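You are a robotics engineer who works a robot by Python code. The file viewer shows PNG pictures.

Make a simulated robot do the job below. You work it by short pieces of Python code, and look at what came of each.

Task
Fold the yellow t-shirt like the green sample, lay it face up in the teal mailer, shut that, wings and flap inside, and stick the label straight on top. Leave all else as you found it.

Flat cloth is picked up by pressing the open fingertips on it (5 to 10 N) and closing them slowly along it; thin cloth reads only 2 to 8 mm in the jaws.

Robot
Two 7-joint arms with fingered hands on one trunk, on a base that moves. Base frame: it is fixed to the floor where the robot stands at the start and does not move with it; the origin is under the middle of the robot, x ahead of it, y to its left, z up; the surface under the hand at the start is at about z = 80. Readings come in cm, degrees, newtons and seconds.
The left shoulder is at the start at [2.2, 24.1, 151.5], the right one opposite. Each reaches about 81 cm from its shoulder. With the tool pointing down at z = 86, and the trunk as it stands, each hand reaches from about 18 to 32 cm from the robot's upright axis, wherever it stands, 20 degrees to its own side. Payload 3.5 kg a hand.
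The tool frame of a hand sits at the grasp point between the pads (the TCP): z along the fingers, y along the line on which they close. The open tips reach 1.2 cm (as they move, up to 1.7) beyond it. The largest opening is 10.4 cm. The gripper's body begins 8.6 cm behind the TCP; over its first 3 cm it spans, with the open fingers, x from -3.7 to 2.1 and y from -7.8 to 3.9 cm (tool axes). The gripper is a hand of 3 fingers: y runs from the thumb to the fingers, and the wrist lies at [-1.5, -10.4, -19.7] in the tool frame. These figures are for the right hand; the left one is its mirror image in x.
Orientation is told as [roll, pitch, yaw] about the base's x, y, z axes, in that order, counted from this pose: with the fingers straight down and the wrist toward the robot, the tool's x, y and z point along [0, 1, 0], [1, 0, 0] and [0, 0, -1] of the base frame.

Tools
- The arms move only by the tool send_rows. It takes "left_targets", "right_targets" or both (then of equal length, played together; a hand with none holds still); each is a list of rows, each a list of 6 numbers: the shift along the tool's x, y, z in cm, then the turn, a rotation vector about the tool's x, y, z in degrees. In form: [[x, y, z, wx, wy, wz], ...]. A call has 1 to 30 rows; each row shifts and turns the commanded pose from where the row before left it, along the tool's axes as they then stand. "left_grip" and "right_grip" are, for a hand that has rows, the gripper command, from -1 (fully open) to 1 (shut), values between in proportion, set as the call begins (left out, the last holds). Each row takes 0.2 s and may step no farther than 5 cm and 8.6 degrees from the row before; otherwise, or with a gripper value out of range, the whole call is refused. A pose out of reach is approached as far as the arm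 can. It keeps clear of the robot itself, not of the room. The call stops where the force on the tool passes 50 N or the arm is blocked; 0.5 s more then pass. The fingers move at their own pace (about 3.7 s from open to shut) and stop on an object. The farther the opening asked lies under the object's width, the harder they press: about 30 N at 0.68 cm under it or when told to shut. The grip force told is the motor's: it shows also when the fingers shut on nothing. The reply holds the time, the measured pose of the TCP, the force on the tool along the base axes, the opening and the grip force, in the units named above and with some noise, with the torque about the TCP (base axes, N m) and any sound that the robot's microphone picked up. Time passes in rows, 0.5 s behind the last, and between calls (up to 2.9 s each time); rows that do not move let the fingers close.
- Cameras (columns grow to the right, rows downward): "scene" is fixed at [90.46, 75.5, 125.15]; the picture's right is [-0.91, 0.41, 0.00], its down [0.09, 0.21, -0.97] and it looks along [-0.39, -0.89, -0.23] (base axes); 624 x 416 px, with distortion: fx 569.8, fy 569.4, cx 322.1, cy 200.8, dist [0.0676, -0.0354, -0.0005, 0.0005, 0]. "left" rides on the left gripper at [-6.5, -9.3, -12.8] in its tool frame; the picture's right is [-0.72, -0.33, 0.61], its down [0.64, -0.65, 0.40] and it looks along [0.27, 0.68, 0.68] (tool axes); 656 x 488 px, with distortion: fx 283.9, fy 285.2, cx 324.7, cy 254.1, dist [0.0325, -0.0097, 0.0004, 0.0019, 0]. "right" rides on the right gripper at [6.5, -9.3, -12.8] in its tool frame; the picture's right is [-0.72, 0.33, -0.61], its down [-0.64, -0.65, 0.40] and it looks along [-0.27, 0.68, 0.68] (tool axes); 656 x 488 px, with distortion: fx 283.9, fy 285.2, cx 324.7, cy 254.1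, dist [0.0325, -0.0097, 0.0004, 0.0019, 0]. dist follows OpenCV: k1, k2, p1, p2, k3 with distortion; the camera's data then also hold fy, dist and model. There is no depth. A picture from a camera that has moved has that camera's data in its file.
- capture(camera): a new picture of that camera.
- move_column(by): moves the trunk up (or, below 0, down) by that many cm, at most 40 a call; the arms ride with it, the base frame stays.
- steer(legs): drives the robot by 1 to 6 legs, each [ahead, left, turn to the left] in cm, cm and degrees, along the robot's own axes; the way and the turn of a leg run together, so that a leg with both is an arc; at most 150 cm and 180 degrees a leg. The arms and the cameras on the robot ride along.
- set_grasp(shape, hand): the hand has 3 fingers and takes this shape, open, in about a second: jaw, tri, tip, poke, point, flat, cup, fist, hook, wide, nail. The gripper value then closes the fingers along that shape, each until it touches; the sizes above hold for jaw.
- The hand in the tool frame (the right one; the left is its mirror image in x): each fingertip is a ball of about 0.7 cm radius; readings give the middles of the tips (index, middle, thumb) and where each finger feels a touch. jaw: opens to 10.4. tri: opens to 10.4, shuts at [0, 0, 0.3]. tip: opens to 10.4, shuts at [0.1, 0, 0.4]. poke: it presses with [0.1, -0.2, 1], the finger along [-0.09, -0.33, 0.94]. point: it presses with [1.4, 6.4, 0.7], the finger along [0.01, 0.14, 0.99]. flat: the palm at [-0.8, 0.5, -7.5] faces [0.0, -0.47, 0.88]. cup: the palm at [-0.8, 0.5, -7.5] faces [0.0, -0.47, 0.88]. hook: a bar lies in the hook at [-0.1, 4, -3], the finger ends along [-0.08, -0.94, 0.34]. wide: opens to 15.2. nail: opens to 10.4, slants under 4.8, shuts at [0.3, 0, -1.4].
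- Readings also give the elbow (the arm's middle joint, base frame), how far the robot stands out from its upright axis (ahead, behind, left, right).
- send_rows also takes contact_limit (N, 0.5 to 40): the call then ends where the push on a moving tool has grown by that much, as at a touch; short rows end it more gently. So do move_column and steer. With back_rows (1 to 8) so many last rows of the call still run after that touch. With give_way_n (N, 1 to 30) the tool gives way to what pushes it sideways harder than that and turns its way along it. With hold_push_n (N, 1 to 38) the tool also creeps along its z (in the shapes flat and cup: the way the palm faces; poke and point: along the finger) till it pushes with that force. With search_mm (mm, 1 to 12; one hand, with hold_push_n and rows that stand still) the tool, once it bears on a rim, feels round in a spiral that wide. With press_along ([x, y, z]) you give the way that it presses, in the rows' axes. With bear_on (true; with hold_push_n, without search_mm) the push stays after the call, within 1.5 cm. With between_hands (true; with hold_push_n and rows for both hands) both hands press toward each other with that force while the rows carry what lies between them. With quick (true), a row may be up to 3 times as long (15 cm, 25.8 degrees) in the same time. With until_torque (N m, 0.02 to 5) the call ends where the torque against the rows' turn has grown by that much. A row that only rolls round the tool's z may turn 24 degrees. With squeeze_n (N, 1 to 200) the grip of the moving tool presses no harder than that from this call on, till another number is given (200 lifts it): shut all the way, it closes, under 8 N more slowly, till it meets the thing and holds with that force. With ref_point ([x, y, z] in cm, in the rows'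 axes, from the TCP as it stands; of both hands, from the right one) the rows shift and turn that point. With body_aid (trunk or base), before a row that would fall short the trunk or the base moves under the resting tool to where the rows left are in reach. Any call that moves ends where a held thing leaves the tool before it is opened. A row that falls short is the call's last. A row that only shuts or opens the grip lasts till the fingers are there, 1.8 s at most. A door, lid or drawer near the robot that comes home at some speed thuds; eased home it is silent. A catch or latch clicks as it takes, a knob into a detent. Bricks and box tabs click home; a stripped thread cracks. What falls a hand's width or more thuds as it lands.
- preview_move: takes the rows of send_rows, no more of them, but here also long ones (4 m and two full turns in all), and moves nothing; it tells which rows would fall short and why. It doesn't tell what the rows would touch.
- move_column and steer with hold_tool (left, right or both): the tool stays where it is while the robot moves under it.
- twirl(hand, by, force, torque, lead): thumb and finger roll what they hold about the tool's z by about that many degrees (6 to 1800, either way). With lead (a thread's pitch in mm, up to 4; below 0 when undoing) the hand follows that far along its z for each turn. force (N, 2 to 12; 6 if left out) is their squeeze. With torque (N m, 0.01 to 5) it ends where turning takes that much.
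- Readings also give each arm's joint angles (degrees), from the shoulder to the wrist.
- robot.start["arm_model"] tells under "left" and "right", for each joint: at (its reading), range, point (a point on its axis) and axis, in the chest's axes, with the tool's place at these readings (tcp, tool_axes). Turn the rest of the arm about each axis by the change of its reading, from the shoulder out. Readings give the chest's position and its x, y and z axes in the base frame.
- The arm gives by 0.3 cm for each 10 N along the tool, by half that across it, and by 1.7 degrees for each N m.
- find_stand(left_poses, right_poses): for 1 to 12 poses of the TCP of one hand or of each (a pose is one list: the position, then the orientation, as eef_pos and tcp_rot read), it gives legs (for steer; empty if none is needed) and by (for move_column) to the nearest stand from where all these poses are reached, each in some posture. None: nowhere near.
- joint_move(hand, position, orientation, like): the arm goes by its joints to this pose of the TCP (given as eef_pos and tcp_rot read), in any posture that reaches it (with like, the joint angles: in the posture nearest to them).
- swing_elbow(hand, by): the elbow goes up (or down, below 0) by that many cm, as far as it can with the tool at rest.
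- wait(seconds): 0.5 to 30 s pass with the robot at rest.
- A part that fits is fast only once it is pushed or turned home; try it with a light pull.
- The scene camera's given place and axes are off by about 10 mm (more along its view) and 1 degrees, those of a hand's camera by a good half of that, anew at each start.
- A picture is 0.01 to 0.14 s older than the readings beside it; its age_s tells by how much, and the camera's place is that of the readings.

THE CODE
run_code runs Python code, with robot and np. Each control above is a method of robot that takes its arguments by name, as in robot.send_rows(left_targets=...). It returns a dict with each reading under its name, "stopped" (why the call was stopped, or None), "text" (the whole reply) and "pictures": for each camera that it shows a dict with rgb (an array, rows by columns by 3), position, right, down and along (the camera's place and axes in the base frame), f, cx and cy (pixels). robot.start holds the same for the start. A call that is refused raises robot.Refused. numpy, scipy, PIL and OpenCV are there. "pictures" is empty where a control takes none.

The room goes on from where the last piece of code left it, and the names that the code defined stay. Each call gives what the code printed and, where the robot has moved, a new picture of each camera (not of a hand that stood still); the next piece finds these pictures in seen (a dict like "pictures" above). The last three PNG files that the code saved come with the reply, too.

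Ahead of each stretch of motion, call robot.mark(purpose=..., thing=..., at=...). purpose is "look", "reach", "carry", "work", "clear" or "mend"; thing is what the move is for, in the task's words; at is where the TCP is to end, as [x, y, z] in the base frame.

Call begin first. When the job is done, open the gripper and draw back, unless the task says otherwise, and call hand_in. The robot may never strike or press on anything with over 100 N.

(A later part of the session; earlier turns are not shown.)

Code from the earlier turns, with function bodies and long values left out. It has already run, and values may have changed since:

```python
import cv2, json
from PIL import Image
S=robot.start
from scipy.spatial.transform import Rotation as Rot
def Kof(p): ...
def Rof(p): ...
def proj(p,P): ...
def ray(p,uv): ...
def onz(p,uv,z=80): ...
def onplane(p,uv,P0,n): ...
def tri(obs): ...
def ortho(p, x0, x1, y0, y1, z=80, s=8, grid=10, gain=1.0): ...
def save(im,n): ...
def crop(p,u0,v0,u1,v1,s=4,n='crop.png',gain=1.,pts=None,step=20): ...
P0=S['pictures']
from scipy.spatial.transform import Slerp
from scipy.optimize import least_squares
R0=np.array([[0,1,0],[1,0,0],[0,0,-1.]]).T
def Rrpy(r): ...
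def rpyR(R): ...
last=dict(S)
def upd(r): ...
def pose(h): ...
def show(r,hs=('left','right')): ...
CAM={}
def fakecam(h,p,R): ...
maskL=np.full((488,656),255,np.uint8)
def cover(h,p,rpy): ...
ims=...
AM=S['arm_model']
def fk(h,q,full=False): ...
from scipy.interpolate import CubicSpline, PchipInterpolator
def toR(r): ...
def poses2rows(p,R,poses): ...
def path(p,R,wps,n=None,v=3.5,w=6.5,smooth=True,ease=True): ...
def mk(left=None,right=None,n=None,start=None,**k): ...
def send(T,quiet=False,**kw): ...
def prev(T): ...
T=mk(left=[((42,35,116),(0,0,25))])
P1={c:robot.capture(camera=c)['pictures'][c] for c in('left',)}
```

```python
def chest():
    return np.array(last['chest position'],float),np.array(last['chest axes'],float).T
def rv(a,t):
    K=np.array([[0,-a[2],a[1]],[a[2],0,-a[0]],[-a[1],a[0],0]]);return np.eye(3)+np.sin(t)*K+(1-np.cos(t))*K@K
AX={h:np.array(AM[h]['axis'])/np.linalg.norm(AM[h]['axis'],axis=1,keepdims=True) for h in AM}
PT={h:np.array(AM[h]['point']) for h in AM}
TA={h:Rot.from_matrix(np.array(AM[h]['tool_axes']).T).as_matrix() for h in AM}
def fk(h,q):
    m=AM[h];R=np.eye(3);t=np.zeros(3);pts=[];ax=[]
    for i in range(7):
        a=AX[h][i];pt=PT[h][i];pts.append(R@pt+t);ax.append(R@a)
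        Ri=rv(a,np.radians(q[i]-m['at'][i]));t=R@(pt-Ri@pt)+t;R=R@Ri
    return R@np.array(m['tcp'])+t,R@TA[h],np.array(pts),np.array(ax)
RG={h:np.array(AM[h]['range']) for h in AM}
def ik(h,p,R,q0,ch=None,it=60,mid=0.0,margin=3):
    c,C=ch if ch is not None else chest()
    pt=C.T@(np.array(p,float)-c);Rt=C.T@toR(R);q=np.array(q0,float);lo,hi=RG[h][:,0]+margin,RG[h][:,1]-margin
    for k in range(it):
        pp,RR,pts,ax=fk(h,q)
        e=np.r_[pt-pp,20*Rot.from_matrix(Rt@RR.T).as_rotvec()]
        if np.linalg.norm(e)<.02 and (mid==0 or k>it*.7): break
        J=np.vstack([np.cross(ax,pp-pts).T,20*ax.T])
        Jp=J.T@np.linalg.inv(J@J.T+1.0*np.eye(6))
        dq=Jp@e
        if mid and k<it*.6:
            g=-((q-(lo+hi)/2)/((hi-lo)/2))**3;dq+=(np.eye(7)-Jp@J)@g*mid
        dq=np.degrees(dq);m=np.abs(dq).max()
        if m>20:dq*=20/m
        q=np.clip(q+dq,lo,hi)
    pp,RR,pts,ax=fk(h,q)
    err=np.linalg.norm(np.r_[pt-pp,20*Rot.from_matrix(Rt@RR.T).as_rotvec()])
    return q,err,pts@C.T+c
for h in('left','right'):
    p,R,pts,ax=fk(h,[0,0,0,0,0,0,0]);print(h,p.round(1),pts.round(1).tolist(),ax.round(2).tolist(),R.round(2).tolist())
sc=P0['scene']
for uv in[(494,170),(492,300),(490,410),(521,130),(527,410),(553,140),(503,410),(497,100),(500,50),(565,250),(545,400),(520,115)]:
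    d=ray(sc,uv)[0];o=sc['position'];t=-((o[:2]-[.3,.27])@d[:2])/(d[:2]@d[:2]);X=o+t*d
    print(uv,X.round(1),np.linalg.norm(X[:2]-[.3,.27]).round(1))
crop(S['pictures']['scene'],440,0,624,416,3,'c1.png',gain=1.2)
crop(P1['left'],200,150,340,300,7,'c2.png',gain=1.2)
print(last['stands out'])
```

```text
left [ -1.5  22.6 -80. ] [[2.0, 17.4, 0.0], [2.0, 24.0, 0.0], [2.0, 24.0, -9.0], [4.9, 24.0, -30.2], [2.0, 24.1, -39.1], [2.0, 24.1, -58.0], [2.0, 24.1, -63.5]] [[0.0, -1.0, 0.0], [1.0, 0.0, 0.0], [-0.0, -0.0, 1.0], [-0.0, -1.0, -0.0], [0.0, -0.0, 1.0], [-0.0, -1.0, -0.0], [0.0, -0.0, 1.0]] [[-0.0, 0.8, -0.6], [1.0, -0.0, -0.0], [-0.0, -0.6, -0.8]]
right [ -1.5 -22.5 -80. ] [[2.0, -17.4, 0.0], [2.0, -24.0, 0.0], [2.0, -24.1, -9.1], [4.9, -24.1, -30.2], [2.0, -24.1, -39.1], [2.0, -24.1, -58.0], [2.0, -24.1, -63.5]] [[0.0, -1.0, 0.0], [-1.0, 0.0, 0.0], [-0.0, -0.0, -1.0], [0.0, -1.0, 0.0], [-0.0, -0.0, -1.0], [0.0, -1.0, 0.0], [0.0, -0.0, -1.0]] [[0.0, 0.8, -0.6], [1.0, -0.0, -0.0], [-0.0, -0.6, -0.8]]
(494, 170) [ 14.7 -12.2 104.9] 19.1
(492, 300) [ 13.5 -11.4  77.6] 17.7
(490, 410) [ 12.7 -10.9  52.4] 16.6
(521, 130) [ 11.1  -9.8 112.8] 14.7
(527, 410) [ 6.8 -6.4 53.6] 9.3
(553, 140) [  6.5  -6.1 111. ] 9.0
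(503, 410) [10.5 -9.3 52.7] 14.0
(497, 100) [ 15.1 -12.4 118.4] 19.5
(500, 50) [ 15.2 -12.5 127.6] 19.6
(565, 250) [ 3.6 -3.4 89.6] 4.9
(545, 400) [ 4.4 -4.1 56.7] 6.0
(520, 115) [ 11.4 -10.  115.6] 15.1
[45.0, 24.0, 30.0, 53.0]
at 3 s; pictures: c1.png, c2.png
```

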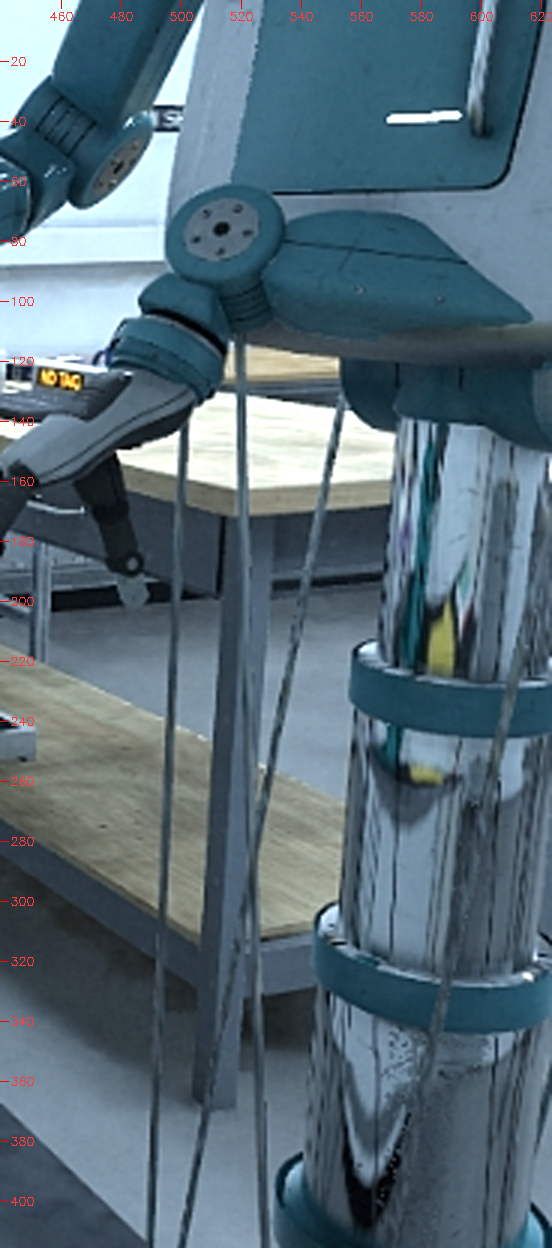

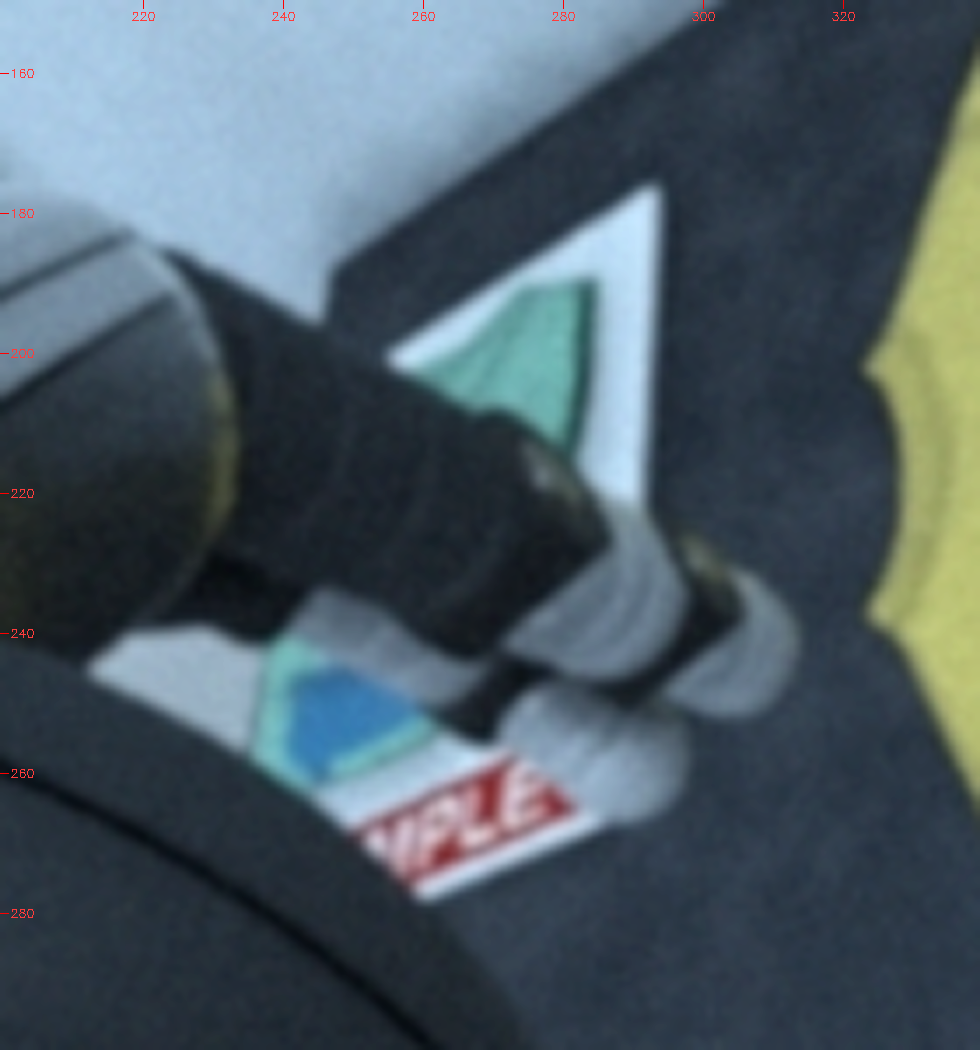

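```python
def chs(x,y,hd,z):
    return np.array([x,y,z]),Rot.from_euler('z',hd,degrees=True).as_matrix()
qn=[-10,35,-10,95,20,-40,20]
ch=chs(8,21,-6,151.5)
for p,r_ in[((52,44,114),(0,0,30)),((52,48,110),(0,0,25)),((54,46,112),(0,0,30))]:
    q,e,pts=ik('left',p,r_,qn,ch,mid=.3);print(p,q.round(0),e.round(2),pts[3].round(0))
for zc in(130,125,120):
    ch=chs(8,21,-6,zc)
    for h,p,r_ in[('left',(54,32,81),(0,0,-6)),('right',(59,2,81),(0,0,-6)),('left',(43,33,90),(0,10,-6)),('right',(46,3,84),(0,10,-6)),('left',(66,31,84),(0,40,-6)),('right',(56,2,83),(0,40,-6))]:
        q,e,pts=ik(h,p,r_,qn,ch,mid=.3);print(zc,h,p,q.round(0),e.round(2),pts[3].round(0))
ims=[cover('left',p,r_) for p,r_ in [((52,44,114),(0,0,30)),((52,48,110),(0,0,25)),((54,46,112),(0,0,30))]]
save(np.hstack(ims),'cov.png')
```

```text
(52, 44, 114) [  7.  17. -15. 118. -11. -96.  50.] 0.0 [ 19.  52. 123.]
(52, 48, 110) [  2.  29. -17. 114.  -1. -84.  55.] 0.0 [ 18.  58. 125.]
(54, 46, 112) [  8.  22. -16. 111.  -6. -91.  54.] 0.0 [ 20.  54. 124.]
130 left (54, 32, 81) [ 16.  23. -43.  93.   2. -63.  47.] 0.0 [ 24.  54. 103.]
130 right (59, 2, 81) [ 32.  16. -49.  71.   8. -56.  46.] 0.0 [ 24. -11. 106.]
130 left (43, 33, 90) [ 18.  37. -50. 125.  15. -91.  58.] 0.0 [ 24.  60. 106.]
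130 right (46, 3, 84) [ 21.  27. -49. 104.  13. -79.  51.] 0.0 [ 18. -16. 105.]
130 left (66, 31, 84) [ 65.  -5. -38.   5.  31. -70.   9.] 5.35 [ 40.  37. 120.]
130 right (56, 2, 83) [ 60.  -4. -45.  14.  39. -72.  14.] 0.35 [ 35.  -2. 117.]
125 left (54, 32, 81) [ 19.  26. -43. 102.   6. -71.  47.] 0.0 [25. 55. 99.]
125 right (59, 2, 81) [ 34.  19. -49.  81.  11. -65.  46.] 0.0 [ 25. -13. 102.]
125 left (43, 33, 90) [ 33.  42. -59. 132.  26. -96.  68.] 0.0 [ 29.  62. 106.]
125 right (46, 3, 84) [ 28.  31. -53. 111.  19. -86.  56.] 0.0 [ 20. -18. 102.]
125 left (66, 31, 84) [ 68.  -3. -42.   9.  38. -75.  10.] 3.47 [ 41.  38. 116.]
125 right (56, 2, 83) [ 60.   7. -61.  37.  54. -83.  26.] 0.0 [ 34.  -7. 111.]
120 left (54, 32, 81) [ 24.  30. -45. 110.  11. -80.  49.] 0.0 [27. 56. 96.]
120 right (59, 2, 81) [ 39.  22. -50.  89.  16. -73.  47.] 0.0 [ 26. -15.  99.]
120 left (43, 33, 90) [ 55.  47. -73. 136.  40. -96.  80.] 0.0 [ 33.  63. 108.]
120 right (46, 3, 84) [ 40.  36. -61. 117.  28. -91.  64.] 0.0 [ 23. -21. 101.]
120 left (66, 31, 84) [ 67.   2. -41.  25.  37. -88.  15.] 2.93 [ 41.  41. 110.]
120 right (56, 2, 83) [ 66.  13. -69.  49.  64. -88.  32.] 0.0 [ 35. -10. 109.]
at 3 s; pictures: cov.png
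```

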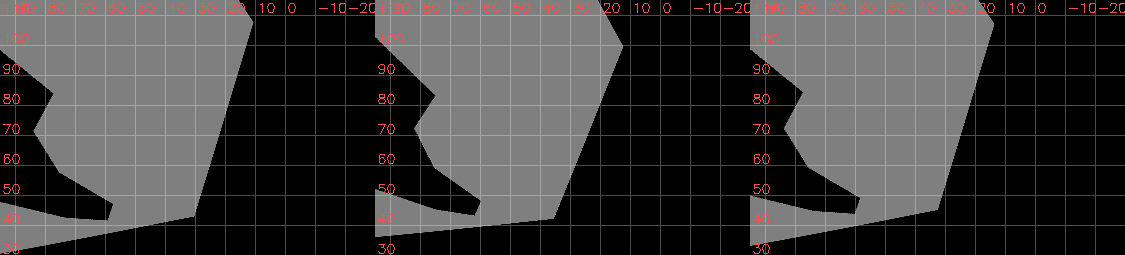

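```python
robot.mark(purpose='reach',thing='yellow t-shirt',at=[52,46,111])
r=upd(robot.steer(legs=[[11,21,-6.3]]));show(r);print(r['robot x, y, heading'],r['chest position'])
P2=r['pictures']
q,e,pts=ik('left',(53,46,111),(0,0,27),qn,mid=.3);print(q.round(0),e)
robot.mark(purpose='look',thing='green sample',at=[53,46,111])
r=upd(robot.joint_move(hand='left',position=[53,46,111],orientation=[0,0,27],like=[float(x) for x in q]));show(r)
P3={c:robot.capture(camera=c)['pictures'][c] for c in('left','right','scene')}
save(ortho(P3['left'],60,115,35,90,s=16,z=81,gain=1.2,grid=5),'o1.png')
```

```text
t 4.8 stopped None
  left [51.89, 38.54, 111.63] [-0.1, 0.1, 10.7] F [0.4, -0.9, -1.4] op 10.36 gf 0.0 q [-7.3, -3.5, -4.7, 124.6, 164.0, 82.0, -162.7] elb [15.6, 42.1, 121.2]
  right [39.66, -21.01, 100.89] [-0.1, 0.0, -6.4] F [0.0, -0.1, 0.1] op 10.36 gf 0.0 q [-23.8, 45.6, -6.7, 105.9, 22.8, -38.5, 26.0] elb [3.1, -24.2, 130.8]
[12.25, 20.32, -6.4] [12.33, 20.45, 151.43]
[ -3.  24. -14. 122.  -7. -89.  53.] 1.3725486835901076e-14
t 9.2 stopped None
  left [53.05, 46.07, 110.99] [0.1, 0.0, 27.2] F [0.8, -0.8, -1.1] op 10.36 gf 0.0 q [-3.5, 22.9, -12.4, 121.6, -7.4, -88.8, 51.7] elb [19.1, 55.1, 123.3]
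  right [39.63, -21.05, 100.88] [0.0, 0.0, -6.4] F [0.3, -0.2, 0.1] op 10.36 gf 0.1 q [-23.8, 45.6, -6.7, 105.9, 22.7, -38.6, 26.0] elb [3.2, -24.2, 130.8]
at 9 s; pictures: scene, right, left, o1.png
```

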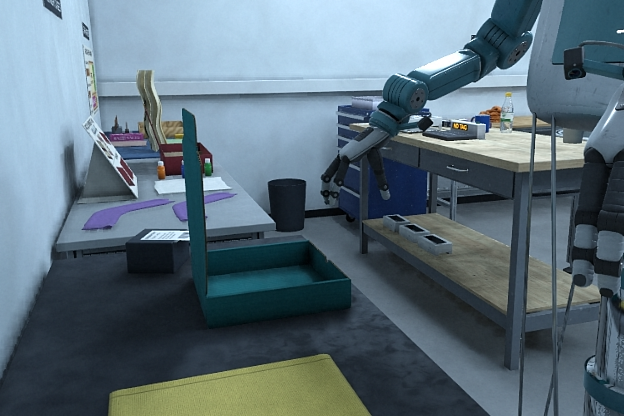

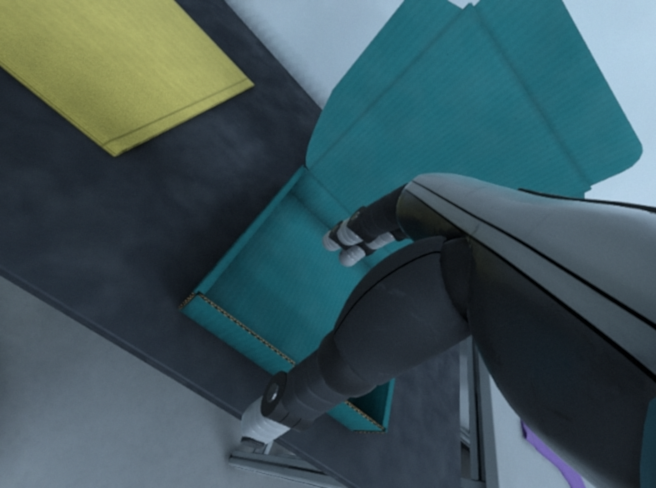

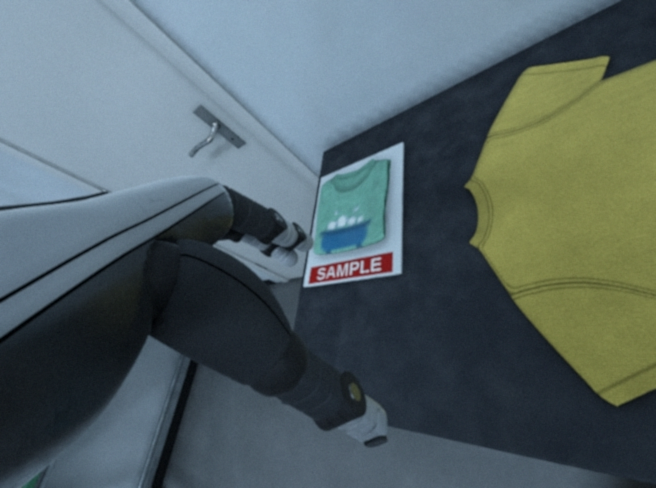

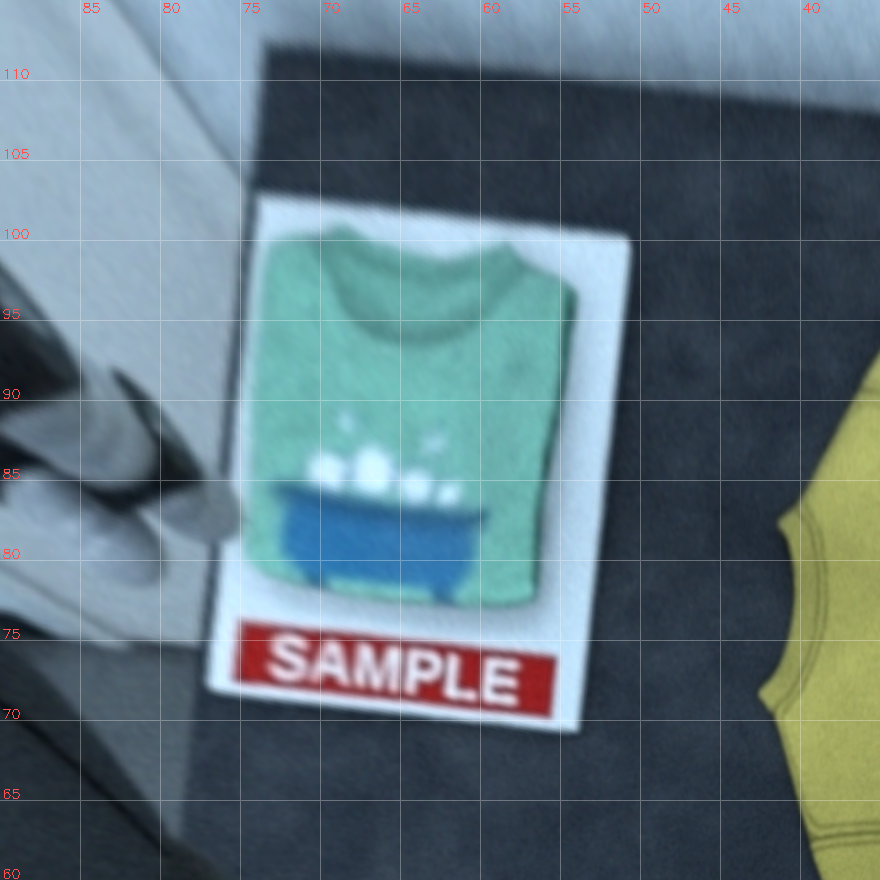

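```python
def ymask(p):
    im=cv2.GaussianBlur(p['rgb'].astype(np.float32),(0,0),.7)
    return (im[...,0]+im[...,1])/2-im[...,2]
def ycorners(p,eps=2.5):
    s=4;y=cv2.resize(ymask(p),None,fx=s,fy=s,interpolation=cv2.INTER_CUBIC)
    th=(np.median(y[y>25])+(-12))/2
    cs,_=cv2.findContours((y>th).astype(np.uint8),cv2.RETR_EXTERNAL,cv2.CHAIN_APPROX_NONE)
    out=[]
    for c in cs:
        if cv2.contourArea(c)<300*s*s: continue
        a=cv2.approxPolyDP(c,eps*s,True).reshape(-1,2);out.append(((a+.5)/s-.5).round(1).tolist())
    return out
for n,p in[('S',P0['scene']),('R0',P0['right']),('L0',P0['left']),('L1',P1['left']),('L2',P2['left']),('R2',P3['right']),('L3',P3['left'])]:
    print(n,ycorners(p))
crop(P2['left'],180,0,656,400,2,'c1.png',gain=1.3,step=40)
crop(P3['left'],280,120,440,310,6,'c2.png',gain=1.3)
crop(P3['right'],150,0,656,460,2,'c3.png',gain=1.6,step=40)
```

```text
Traceback (most recent call last):
  File "code8", line 14, in <module>
    for n,p in[('S',P0['scene']),('R0',P0['right']),('L0',P0['left']),('L1',P1['left']),('L2',P2['left']),('R2',P3['right']),('L3',P3['left'])]:
                                                                                              ~~^^^^^^^^
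KeyError: 'left'
at 9 s; pictures: none, as the robot has not moved
```

```python
print(P2.keys())
for n,p in[('S',P0['scene']),('R0',P0['right']),('L0',P0['left']),('L1',P1['left']),('R2',P3['right']),('L3',P3['left'])]:
    print(n,ycorners(p))
crop(P1['left'],230,30,630,330,3,'c1.png',gain=1.3,step=20)
crop(P3['left'],280,120,440,310,6,'c2.png',gain=1.3)
crop(P3['right'],150,0,656,460,2,'c3.png',gain=1.6,step=40)
```

```text
dict_keys([])
S [[[369.9, 414.4], [329.6, 356.4], [324.4, 353.6], [116.9, 390.1], [110.1, 394.4], [108.6, 415.4]]]
R0 [[[36.1, -0.4], [67.4, 29.4], [230.6, 24.9], [211.9, -0.4]]]
L0 [[[213.1, 244.4], [242.9, 263.1], [266.1, 284.9], [288.6, 268.9], [241.4, 240.9], [224.6, 239.1]], [[296.6, 147.4], [247.6, 196.6], [275.1, 210.1], [311.6, 236.6], [313.1, 244.6], [309.6, 250.1], [294.9, 249.9], [299.6, 260.4], [331.9, 232.4]]]
L1 [[[513.9, 55.1], [386.9, 129.1], [388.6, 118.9], [385.4, 117.4], [358.1, 123.4], [351.9, 130.1], [324.4, 201.4], [328.9, 216.1], [324.4, 236.6], [345.4, 274.9], [374.4, 311.6], [378.9, 310.9], [418.9, 270.4], [411.4, 251.9], [602.6, 184.6], [597.9, 173.1]]]
R2 [[[-0.4, -0.4], [-0.4, 65.9], [112.4, 155.1], [252.6, 84.6], [174.1, -0.4]]]
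L3 [[[602.6, 55.6], [525.4, 69.6], [495.1, 118.4], [465.1, 185.6], [474.6, 198.1], [477.9, 213.1], [476.9, 227.1], [470.1, 242.9], [479.1, 249.4], [515.1, 302.9], [594.1, 390.9], [616.9, 405.4], [655.4, 388.6], [655.4, 60.4], [603.4, 79.4], [608.9, 58.1]]]
at 9 s; pictures: c1.png, c2.png, c3.png
```

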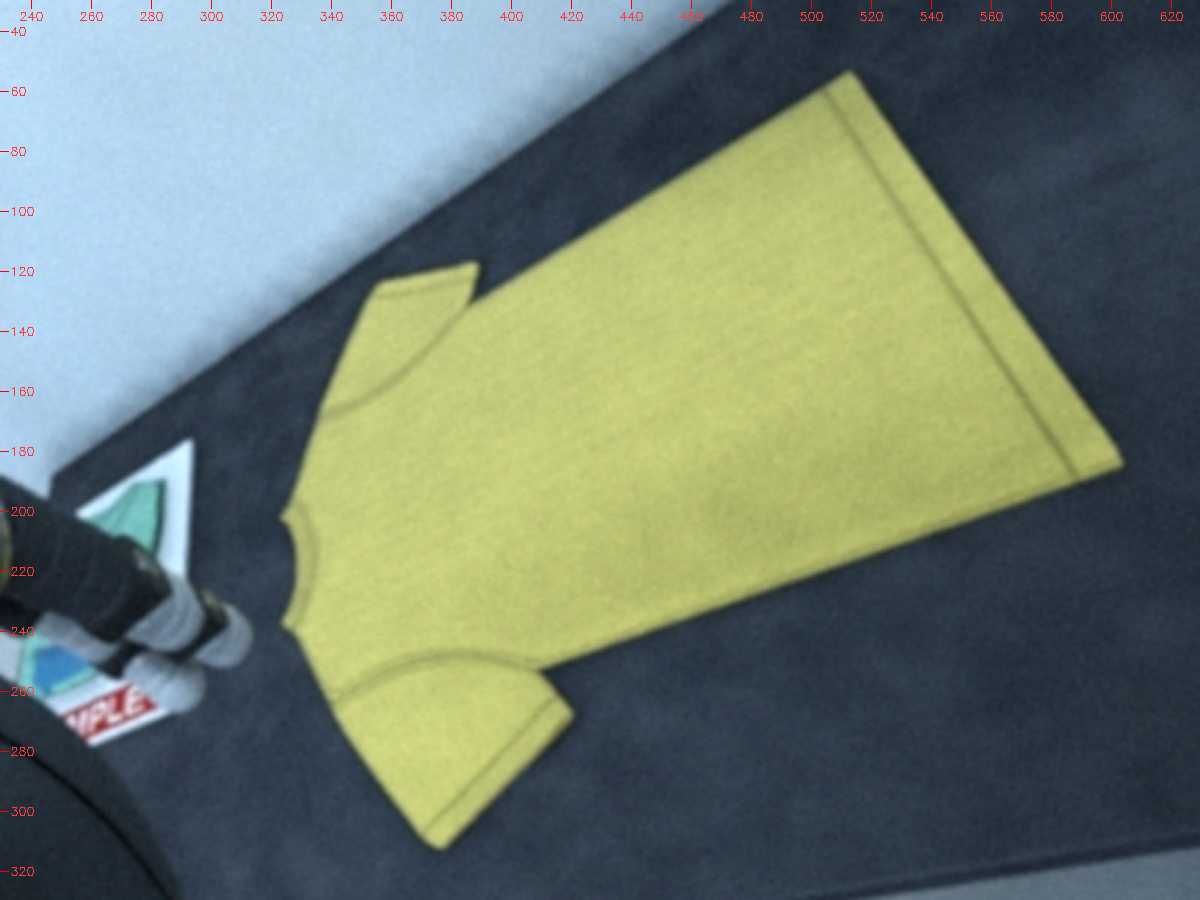

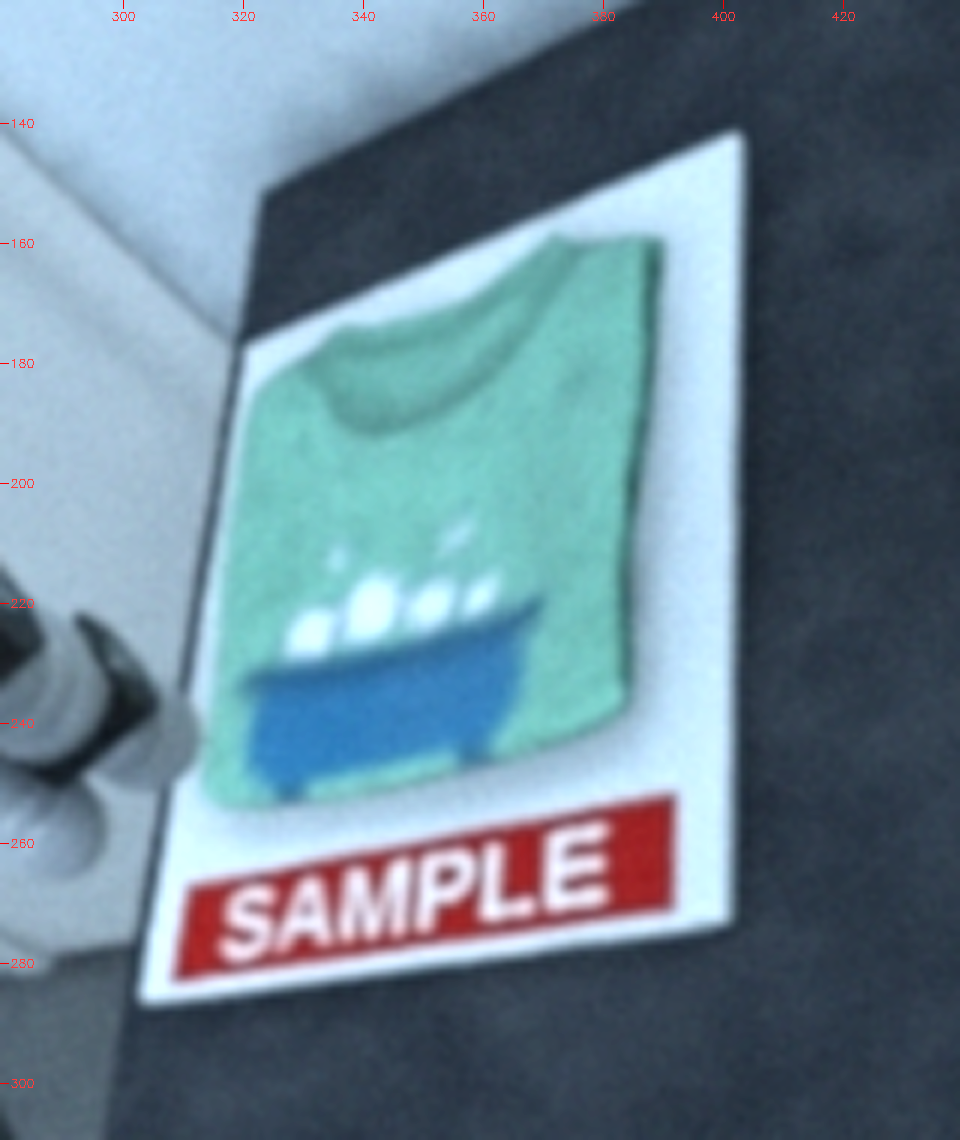

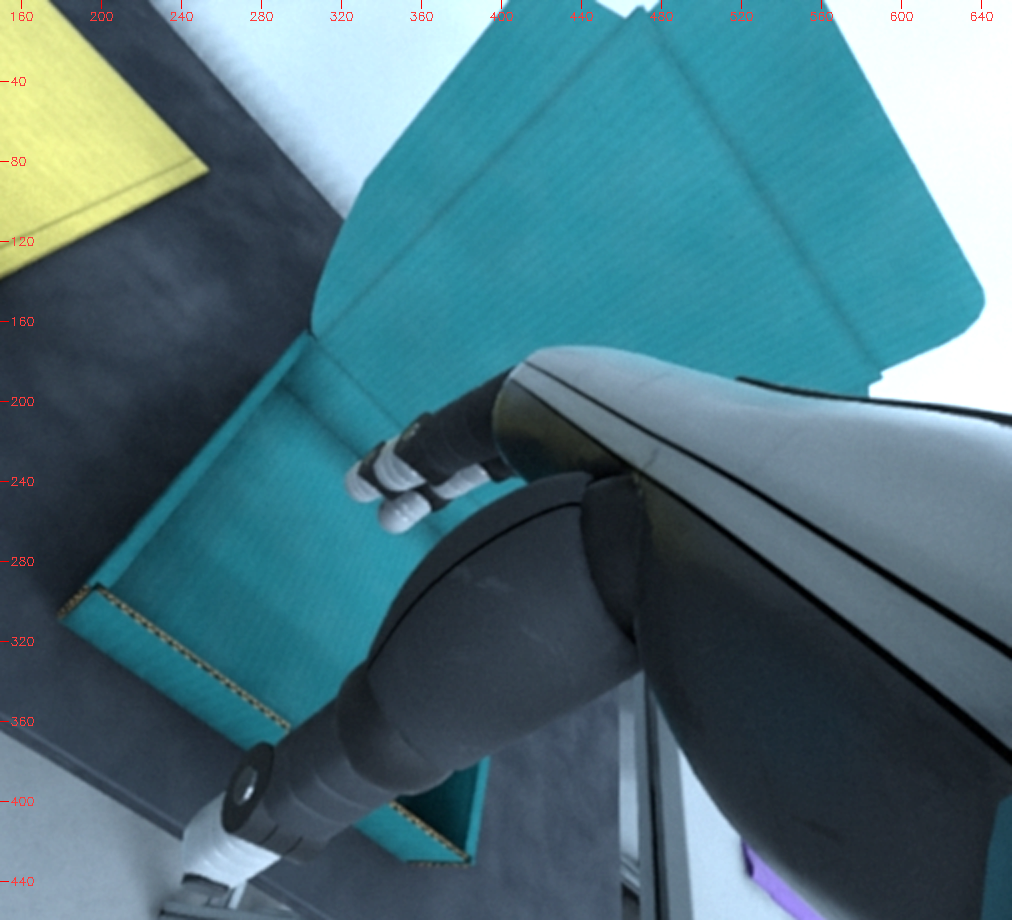

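```python
VIEW={'S':('scene',P0['scene']),'R0':('right',P0['right']),'L0':('left',P0['left']),'L1':('left',P1['left']),'R2':('right',P3['right']),'L3':('left',P3['left'])}
OBS={
'HN':{'S':(327,354),'R0':(66.5,30),'L0':(332.5,234),'L1':(604,184.5),'R2':(113.5,156)},
'HF':{'S':(109.5,392),'R0':(233,26),'L0':(298,146),'L1':(513,52.8),'R2':(254,84.5)},
'CF':{'L1':(323,202),'L3':(464,185)},'CN':{'L1':(323.5,237),'L3':(469,243)},
'SF1':{'L1':(355.5,123.5),'L3':(526,68.5)},'SF2':{'L1':(389.5,116.5),'L3':(610,55)},'AF':{'L1':(385.5,131.5),'L3':(603,79.5)},
'SN1':{'L1':(376,313),'L3':(617,406.5)},
'card':{'L1':(293.7,175.5),'L3':(403.3,140.5)},'tabFL':{'L1':(247.5,187.5),'L3':(323,151)},
'bFLb':{'S':(350,307),'R0':(100,163),'L0':(446,210),'R2':(179,309)},
'bFLt':{'S':(350.5,279),'R0':(103,127),'L0':(429,189),'R2':(193,291)},
'bBLt':{'S':(207,297),'R0':(262,84),'L0':(359,101),'R2':(304,166)},
'bFRt':{'S':(307,240),'R0':(300,315),'R2':(386,431)},
'lidR':{'R0':(524,85),'R2':(590,186)},
}
ZP={'HN':.4,'HF':.4,'CF':.4,'CN':.4,'SF1':.4,'SF2':.4,'AF':.4,'SN1':.4,'card':.1,'tabFL':0,'bFLb':0}
CAL={c:np.zeros(6) for c in('scene','left','right')}
def cal(p,c,x=None):
    x=CAL[c] if x is None else x
    R=Rof(p);q=dict(p);q['position']=np.array(p['position'])+R.T@x[:3]
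    q['right'],q['down'],q['along']=Rot.from_rotvec(x[3:],degrees=True).as_matrix()@R
    return q
def BA(zprior=(80,1.0),verbose=True):
    names=list(OBS);cams=['scene','left','right']
    X0=[tri([(cal(VIEW[v][1],VIEW[v][0]),uv) for v,uv in OBS[n].items()])[0] for n in names]
    def res(x,det=False):
        C={c:x[6*i:6*i+6] for i,c in enumerate(cams)};zt=x[18];X=x[19:].reshape(-1,3);r=[];D={}
        V={v:cal(p,c,C[c]) for v,(c,p) in VIEW.items()}
        for n,Xi in zip(names,X):
            for v,uv in OBS[n].items():
                e=np.nan_to_num(proj(V[v],Xi)[0]-uv,nan=50);r+=list(e/.8);D[n,v]=e
            if n in ZP: r.append((Xi[2]-zt-ZP[n])/.15)
        for c in cams:
            s=1 if c=='scene' else .55
            r+=list(C[c][:3]/(np.array([.6,.6,1.])*s))+list(C[c][3:]/(.7*s))
        r.append((zt-zprior[0])/zprior[1])
        return D if det else np.array(r)
    s=least_squares(res,np.r_[np.concatenate([CAL[c] for c in cams]),zprior[0],np.ravel(X0)],loss='soft_l1')
    for i,c in enumerate(cams): CAL[c]=s.x[6*i:6*i+6]
    PTS=dict(zip(names,s.x[19:].reshape(-1,3)));D=res(s.x,True)
    if verbose:
        print({c:CAL[c].round(2) for c in CAL},'table z',s.x[18].round(2))
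        for n in names: print(n,PTS[n].round(2),{v:round(float(np.linalg.norm(D[n,v])),1) for v in OBS[n]})
    return PTS,s.x[18]
PTS,ZT=BA()
L1=cal(P1['left'],'left');L3=cal(P3['left'],'left')
print('SN2,AN',onz(L1,[(421,267.5),(409.5,253)],ZT+.4).round(2))
print('card',onz(L3,[(403.3,140.5),(401.5,273.5),(302.5,287),(320,177.5)],ZT+.1).round(1))
for dz in(1,2,3): print('sample',dz,onz(L3,[(386.5,159.5),(382,236),(314,251),(322,185),(372,158.5),(336,174),(350,249)],ZT+dz)[:,:2].round(1).tolist())
print('edge',onz(L1,[(510,328),(629,312),(330,358)],ZT).round(1))
```

```text
{'scene': array([ 0.16, -0.2 , -0.72, -0.49, -0.27, -0.76]), 'left': array([ 0.04,  0.26,  0.36,  0.31, -0.1 , -0.02]), 'right': array([ 0.49,  0.12,  0.21, -0.02, -0.07,  0.17])} table z 80.35
HN [55.36 -0.7  80.57] {'S': 1.1, 'R0': 0.6, 'L0': 0.5, 'L1': 0.7, 'R2': 0.4}
HF [88.13 -4.27 80.71] {'S': 0.0, 'R0': 0.3, 'L0': 0.9, 'L1': 0.6, 'R2': 0.4}
CF [81.99 41.56 80.76] {'L1': 0.4, 'L3': 0.2}
CN [71.15 42.78 80.76] {'L1': 0.7, 'L3': 0.4}
SF1 [101.33  28.18  80.73] {'L1': 1.1, 'L3': 0.5}
SF2 [94.95 19.56 80.76] {'L1': 0.3, 'L3': 0.1}
AF [90.97 21.56 80.77] {'L1': 0.3, 'L3': 0.1}
SN1 [49.51 33.73 80.79] {'L1': 0.8, 'L3': 0.4}
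card [99.83 50.81 80.47] {'L1': 0.4, 'L3': 0.2}
tabFL [112.04  73.63  80.34] {'L1': 0.6, 'L3': 0.4}
bFLb [ 43.5  -16.23  80.49] {'S': 0.5, 'R0': 0.7, 'L0': 1.3, 'R2': 0.3}
bFLt [ 43.49 -16.01  86.18] {'S': 0.4, 'R0': 0.9, 'L0': 0.3, 'R2': 0.4}
bBLt [ 70.48 -19.3   86.44] {'S': 1.0, 'R0': 0.5, 'L0': 0.3, 'R2': 0.3}
bFRt [ 40.64 -43.85  86.06] {'S': 0.5, 'R0': 0.2, 'R2': 0.1}
lidR [ 68.39 -45.73 113.1 ] {'R0': 0.3, 'R2': 0.3}
SN2,AN [[54.24 24.11 80.75]
 [57.74 25.15 80.75]]
card [[ 99.8  50.8  80.5]
 [ 68.9  54.1  80.5]
 [ 71.5  77.3  80.5]
 [102.3  74.2  80.5]]
sample 1 [[95.8, 54.6], [77.1, 56.8], [79.2, 73.8], [98.1, 72.5], [98.3, 58.0], [99.4, 68.1], [76.6, 64.0]]
sample 2 [[94.6, 54.1], [76.4, 56.3], [78.4, 72.9], [96.9, 71.7], [97.1, 57.5], [98.1, 67.4], [75.9, 63.4]]
sample 3 [[93.5, 53.7], [75.7, 55.8], [77.7, 72.0], [95.7, 70.8], [95.9, 57.0], [96.9, 66.6], [75.2, 62.7]]
edge [[41.5 16.2 80.4]
 [40.   5.3 80.4]
 [44.6 44.9 80.4]]
at 9 s; pictures: none, as the robot has not moved
```

```python
A0=-6.2;O=np.array([71.75,-2.49]);et=np.array([np.cos(np.radians(A0)),np.sin(np.radians(A0))]);es=np.array([-et[1],et[0]])
def W(t,s,z): return np.r_[O+t*et+s*es,z]
def TS(p): p=np.asarray(p,float);d=p[...,:2]-O;return np.stack([d@et,d@es,p[...,2]],-1)
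def RW(yaw=0,lean=0,side=0):
    # yaw in the table frame; lean>0: wrist goes to +t; side>0: wrist goes to +s
    return Rot.from_euler('z',A0,degrees=True).as_matrix()@Rot.from_rotvec([-side,lean,0],degrees=True).as_matrix()@Rrpy([0,0,yaw])
def chk(h,L,ch=None,q=None):
    for p,R in L:
        q_,e,pts=ik(h,p,R,qn if q is None else q,ch,mid=.3)
        print(h,TS(p).round(1),q_.round(0),round(e,2),'elb',TS(pts[3]).round(0),'wr',TS(pts[5]).round(0))
for zc in(127,):
    ch=chs(12.3,20.4,-6.4,zc)
    chk('left',[(W(-21.5,32.3,81.5),RW(0)),(W(-33,32.3,86),RW(0)),(W(-23,32.3,91),RW(0,10)),(W(-12,32.3,84),RW(0,25))],ch)
    chk('right',[(W(-15,4,81.5),RW(90)),(W(-27,4,84),RW(90)),(W(-22,4,87),RW(90,15)),(W(-16,4,83),RW(90,30)),(W(-16,4,83),RW(90,20))],ch)
ch=chs(12.3,20.4,-6.4,151.4)
chk('left',[(W(-21.5,32.3,110),RW(0))],ch);chk('right',[(W(-15,4,109),RW(90))],ch)
T=mk(left=[(W(-21.5,32.3,110),RW(0))],right=[(W(-15,4,110),RW(90))]);print(len(T['left_targets']));prev(T)
```

```text
left [-21.5  32.3  81.5] [ 10.  28. -41. 109.   1. -71.  48.] 0.0 elb [-53.  53. 100.] wr [-32.  34. 101.]
left [-33.   32.3  86. ] [ -9.  31. -38. 135. -10. -82.  48.] 0.0 elb [-61.  54. 100.] wr [-43.  34. 106.]
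left [-23.   32.3  91. ] [ 38.  41. -59. 121.  29. -89.  63.] 0.0 elb [-43.  58. 108.] wr [-30.  34. 112.]
left [-12.   32.3  84. ] [ 51.  22. -63.  68.  46. -76.  40.] 0.0 elb [-36.  49. 110.] wr [-13.  34. 106.]
right [-15.    4.   81.5] [ 43.  22. -52.  61.  82. -67. -73.] 0.0 elb [-39. -17. 107.] wr [-13.  -6. 101.]
right [-27.   4.  84.] [ 33.  41. -58. 101.  76. -60. -50.] 0.0 elb [-45. -26. 107.] wr [-25.  -6. 104.]
right [-22.   4.  87.] [ 46.  31. -58.  77.  92. -76. -55.] 0.0 elb [-39. -21. 109.] wr [-15.  -6. 106.]
right [-16.   4.  83.] [ 54.   8. -47.  27.  83. -91. -73.] 2.91 elb [-34. -10. 111.] wr [ -8.  -7. 101.]
right [-16.   4.  83.] [ 56.   6. -45.  23.  81. -86. -81.] 0.0 elb [-34.  -9. 112.] wr [ -8.  -6. 101.]
left [-21.5  32.3 110. ] [ 13.  30. -41. 116.   4. -79.  48.] 0.0 elb [-51.  54. 125.] wr [-32.  34. 130.]
right [-15.   4. 109.] [ 46.  25. -54.  67.  83. -68. -67.] 0.0 elb [-38. -19. 133.] wr [-13.  -6. 129.]
16
every row is in reach
left fingertips at the last pose, as now bent (base frame): [[59.5, 30.6, 109.7], [59.8, 32.3, 109.6], [47.9, 32.5, 109.8]]
right fingertips at the last pose, as now bent (base frame): [[57.3, 9.0, 109.7], [59.0, 8.9, 109.6], [56.6, -2.7, 109.8]]
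at 9 s; pictures: scene
```

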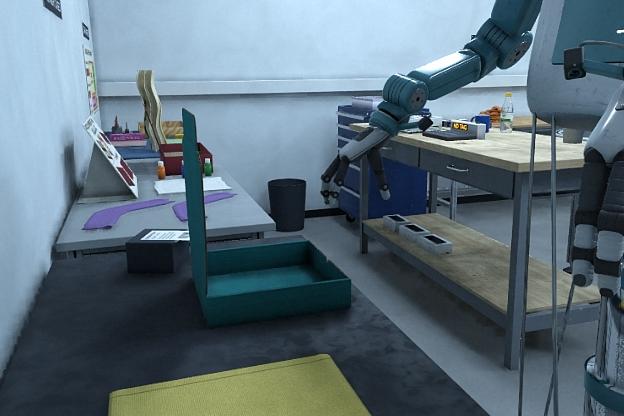

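```python
def go(left=None,right=None,n=None,v=3.5,w=6.5,smooth=True,ease=True,start=None,force=False,quiet=False,**kw):
    T=mk(left=left,right=right,n=n,v=v,w=w,smooth=smooth,ease=ease,start=start)
    N=len(next(iter(T.values())))
    if N>30:
        TP=mk(left=left,right=right,n=30,v=v,w=w,smooth=smooth,ease=ease,start=start)
    else: TP=T
    t=robot.preview_move(**TP)['text']
    if 'every row is in reach' not in t and not force:
        print('NOT SENT:',t);raise RuntimeError('out of reach')
    return send(T,quiet=quiet,**kw)
def G(op): return float(np.clip(1-op/5.2,-1,1))
def caps(cs=('left','right','scene')): return {c:cal(robot.capture(camera=c)['pictures'][c],c) for c in cs}
robot.mark(purpose='reach',thing='yellow t-shirt, near sleeve and hem corner',at=list(W(-21.5,32.3,81.5)))
r=go(left=[(W(-21.5,32.3,110.5),RW(0))],right=[(W(-15,4,110.5),RW(90))],left_grip=G(4),right_grip=G(4))
P4={c:robot.capture(camera=c)['pictures'][c] for c in('left','right')}
r=upd(robot.move_column(by=-26));show(r);print(r['chest position'],r['left_fingertips'],r['right_fingertips'])
P5={c:robot.capture(camera=c)['pictures'][c] for c in('left','right','scene')}
save(np.hstack([P4['left']['rgb'],P4['right']['rgb']]),'c1.png')
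```

```text
t 12.9 stopped None
  left [53.8, 31.93, 110.62] [-0.1, -0.2, -6.4] F [0.7, -0.2, 0.5] op 3.99 gf 0.0 q [5.6, 19.6, -28.8, 117.0, -0.1, -80.2, 34.4] elb [23.1, 52.3, 122.9]
  right [57.25, 3.17, 110.49] [0.2, 0.1, 84.1] F [1.0, -2.9, 1.6] op 4.09 gf 0.0 q [45.2, 25.1, -50.6, 69.7, 80.7, -71.7, -65.6] elb [31.5, -16.8, 132.7]
  > left joints allow a turn about the tool's z of: [230.0, -50.0]
  > right joints allow a turn about the tool's z of: [180.0, -50.0]
t 16.6 stopped None
  left [53.8, 31.9, 84.64] [-0.2, -0.2, -6.4] F [1.0, -0.2, 0.4] op 3.99 gf 0.1 q [1.1, 11.9, -21.6, 123.1, -5.6, -80.7, 24.9] elb [21.1, 48.8, 95.4]
  right [57.27, 3.11, 84.54] [0.2, 0.1, 84.0] F [0.8, -2.6, 2.0] op 4.09 gf 0.1 q [41.0, 25.2, -40.3, 80.6, 72.3, -77.2, -61.7] elb [31.5, -17.2, 103.7]
[15.4, 20.05, 125.43] [[-0.61, 2.72, 0.43], [1.11, 2.7, 0.4], [-0.01, -2.82, 0.23]] [[0.63, 2.7, 0.37], [-1.12, 2.71, 0.36], [-0.06, -2.8, 0.27]]
at 17 s; pictures: scene, right, left, c1.png
```

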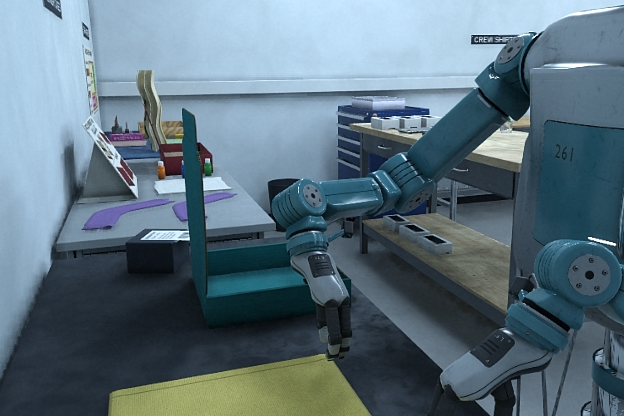

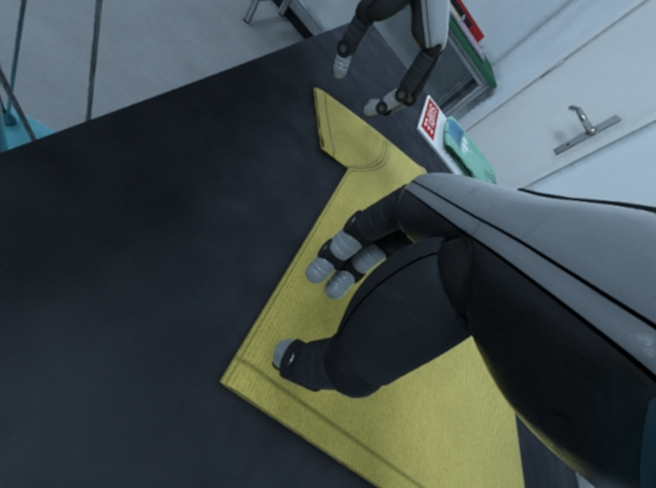

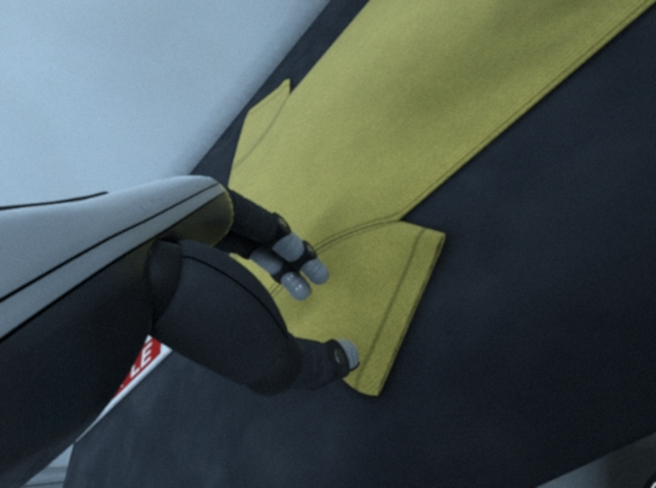

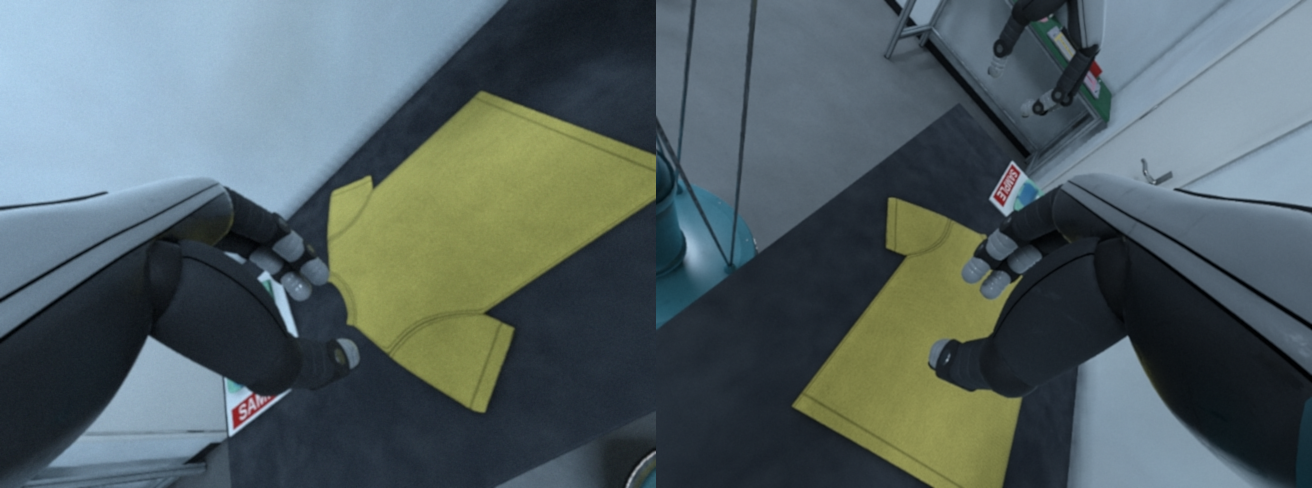

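```python
print(last['chest axes'],last['stands out'],last['robot x, y, heading'])
VIEW.update({'L4':('left',P4['left']),'R4':('right',P4['right']),'L5':('left',P5['left']),'R5':('right',P5['right'])})
for n in('L4','R4','L5','R5'): print(n,ycorners(VIEW[n][1]))
for n in('L4','R4','L5','R5'):
    c=cal(VIEW[n][1],VIEW[n][0]);print(n,{k:proj(c,PTS[k])[0].round(1).tolist() for k in('HN','HF','CF','CN','SF1','SF2','AF','SN1')})
```

```text
[[0.9896, -0.1106, -0.092], [0.1111, 0.9938, -0.0001], [0.0914, -0.0102, 0.9958]] [53.0, 24.0, 36.0, 43.0] [12.26, 20.35, -6.4]
L4 [[[480.6, 91.4], [376.4, 186.1], [372.9, 186.6], [370.6, 176.6], [367.1, 175.6], [333.4, 190.4], [327.1, 237.4], [328.6, 280.4], [343.1, 297.1], [347.4, 323.4], [417.1, 375.9], [465.6, 406.4], [482.9, 411.9], [513.4, 329.9], [485.4, 311.4], [655.1, 199.1], [655.4, 154.4]]]
R4 [[[233.9, 197.4], [229.9, 246.4], [249.1, 257.1], [136.1, 405.4], [275.4, 487.4], [345.6, 487.4], [364.6, 398.1], [349.9, 397.1], [332.6, 389.4], [313.4, 391.1], [285.1, 378.9], [272.9, 365.9], [271.9, 356.4], [275.1, 345.6], [283.4, 338.9], [307.6, 342.1], [332.4, 335.6], [364.9, 276.4], [340.6, 297.9], [328.1, 297.1], [323.4, 287.9], [334.4, 270.6], [316.9, 283.6], [309.4, 281.9], [304.6, 271.4], [329.1, 235.4], [276.1, 211.1]]]
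L5 [[[655.4, -0.4], [369.1, -0.4], [292.6, 90.1], [285.9, 79.1], [249.1, 110.1], [228.1, 183.6], [229.9, 188.9], [277.4, 213.9], [306.6, 241.9], [326.4, 266.1], [327.1, 279.9], [315.4, 284.1], [301.1, 273.4], [310.6, 291.1], [305.4, 298.9], [296.9, 300.1], [254.6, 262.1], [235.6, 253.4], [230.4, 255.6], [269.6, 293.4], [293.1, 335.9], [320.6, 342.1], [343.6, 338.6], [353.1, 342.9], [359.1, 363.6], [343.6, 379.6], [359.4, 391.6], [376.6, 394.9], [444.1, 238.4], [442.6, 232.4], [402.4, 220.9], [401.1, 217.4]]]
R5 [[[314.4, 88.4], [321.4, 148.1], [346.6, 169.4], [220.1, 381.9], [376.6, 487.4], [523.9, 487.4], [515.1, 415.1], [553.6, 450.1], [551.9, 444.1], [507.9, 400.4], [471.1, 335.6], [361.6, 397.4], [350.1, 397.1], [333.6, 389.4], [311.6, 390.6], [283.4, 378.1], [272.9, 365.6], [273.9, 348.6], [281.1, 339.9], [291.1, 338.1], [307.6, 342.1], [333.1, 334.9], [352.9, 294.4], [374.1, 267.6], [341.6, 297.1], [331.6, 298.9], [325.1, 293.6], [323.9, 286.6], [333.9, 271.4], [317.6, 283.1], [310.1, 281.9], [304.6, 273.6], [322.6, 244.4], [356.6, 210.9], [424.9, 171.6], [364.6, 121.4], [321.6, 90.1]]]
L4 {'HN': [696.6, 170.6], 'HF': [481.4, 90.0], 'CF': [327.5, 280.2], 'CN': [347.6, 324.1], 'SF1': [332.4, 191.3], 'SF2': [371.0, 174.2], 'AF': [373.9, 188.5], 'SN1': [486.2, 413.3]}
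R4 {'HN': [141.2, 399.2], 'HF': [340.1, 516.6], 'CF': [362.2, 261.7], 'CN': [330.8, 231.9], 'SF1': [410.3, 349.3], 'SF2': [388.4, 373.6], 'AF': [376.6, 355.7], 'SN1': [235.0, 195.2]}
L5 {'HN': [nan, nan], 'HF': [432.4, -75.3], 'CF': [217.7, 218.2], 'CN': [224.1, 271.5], 'SF1': [247.7, 111.7], 'SF2': [289.8, 77.0], 'AF': [289.4, 91.9], 'SN1': [377.9, 397.8]}
R5 {'HN': [225.5, 368.5], 'HF': [539.9, 582.3], 'CF': [461.9, 206.4], 'CN': [424.6, 162.8], 'SF1': [533.0, 323.0], 'SF2': [523.9, 352.8], 'AF': [506.7, 327.2], 'SN1': [315.8, 82.9]}
at 17 s; pictures: none, as the robot has not moved
```

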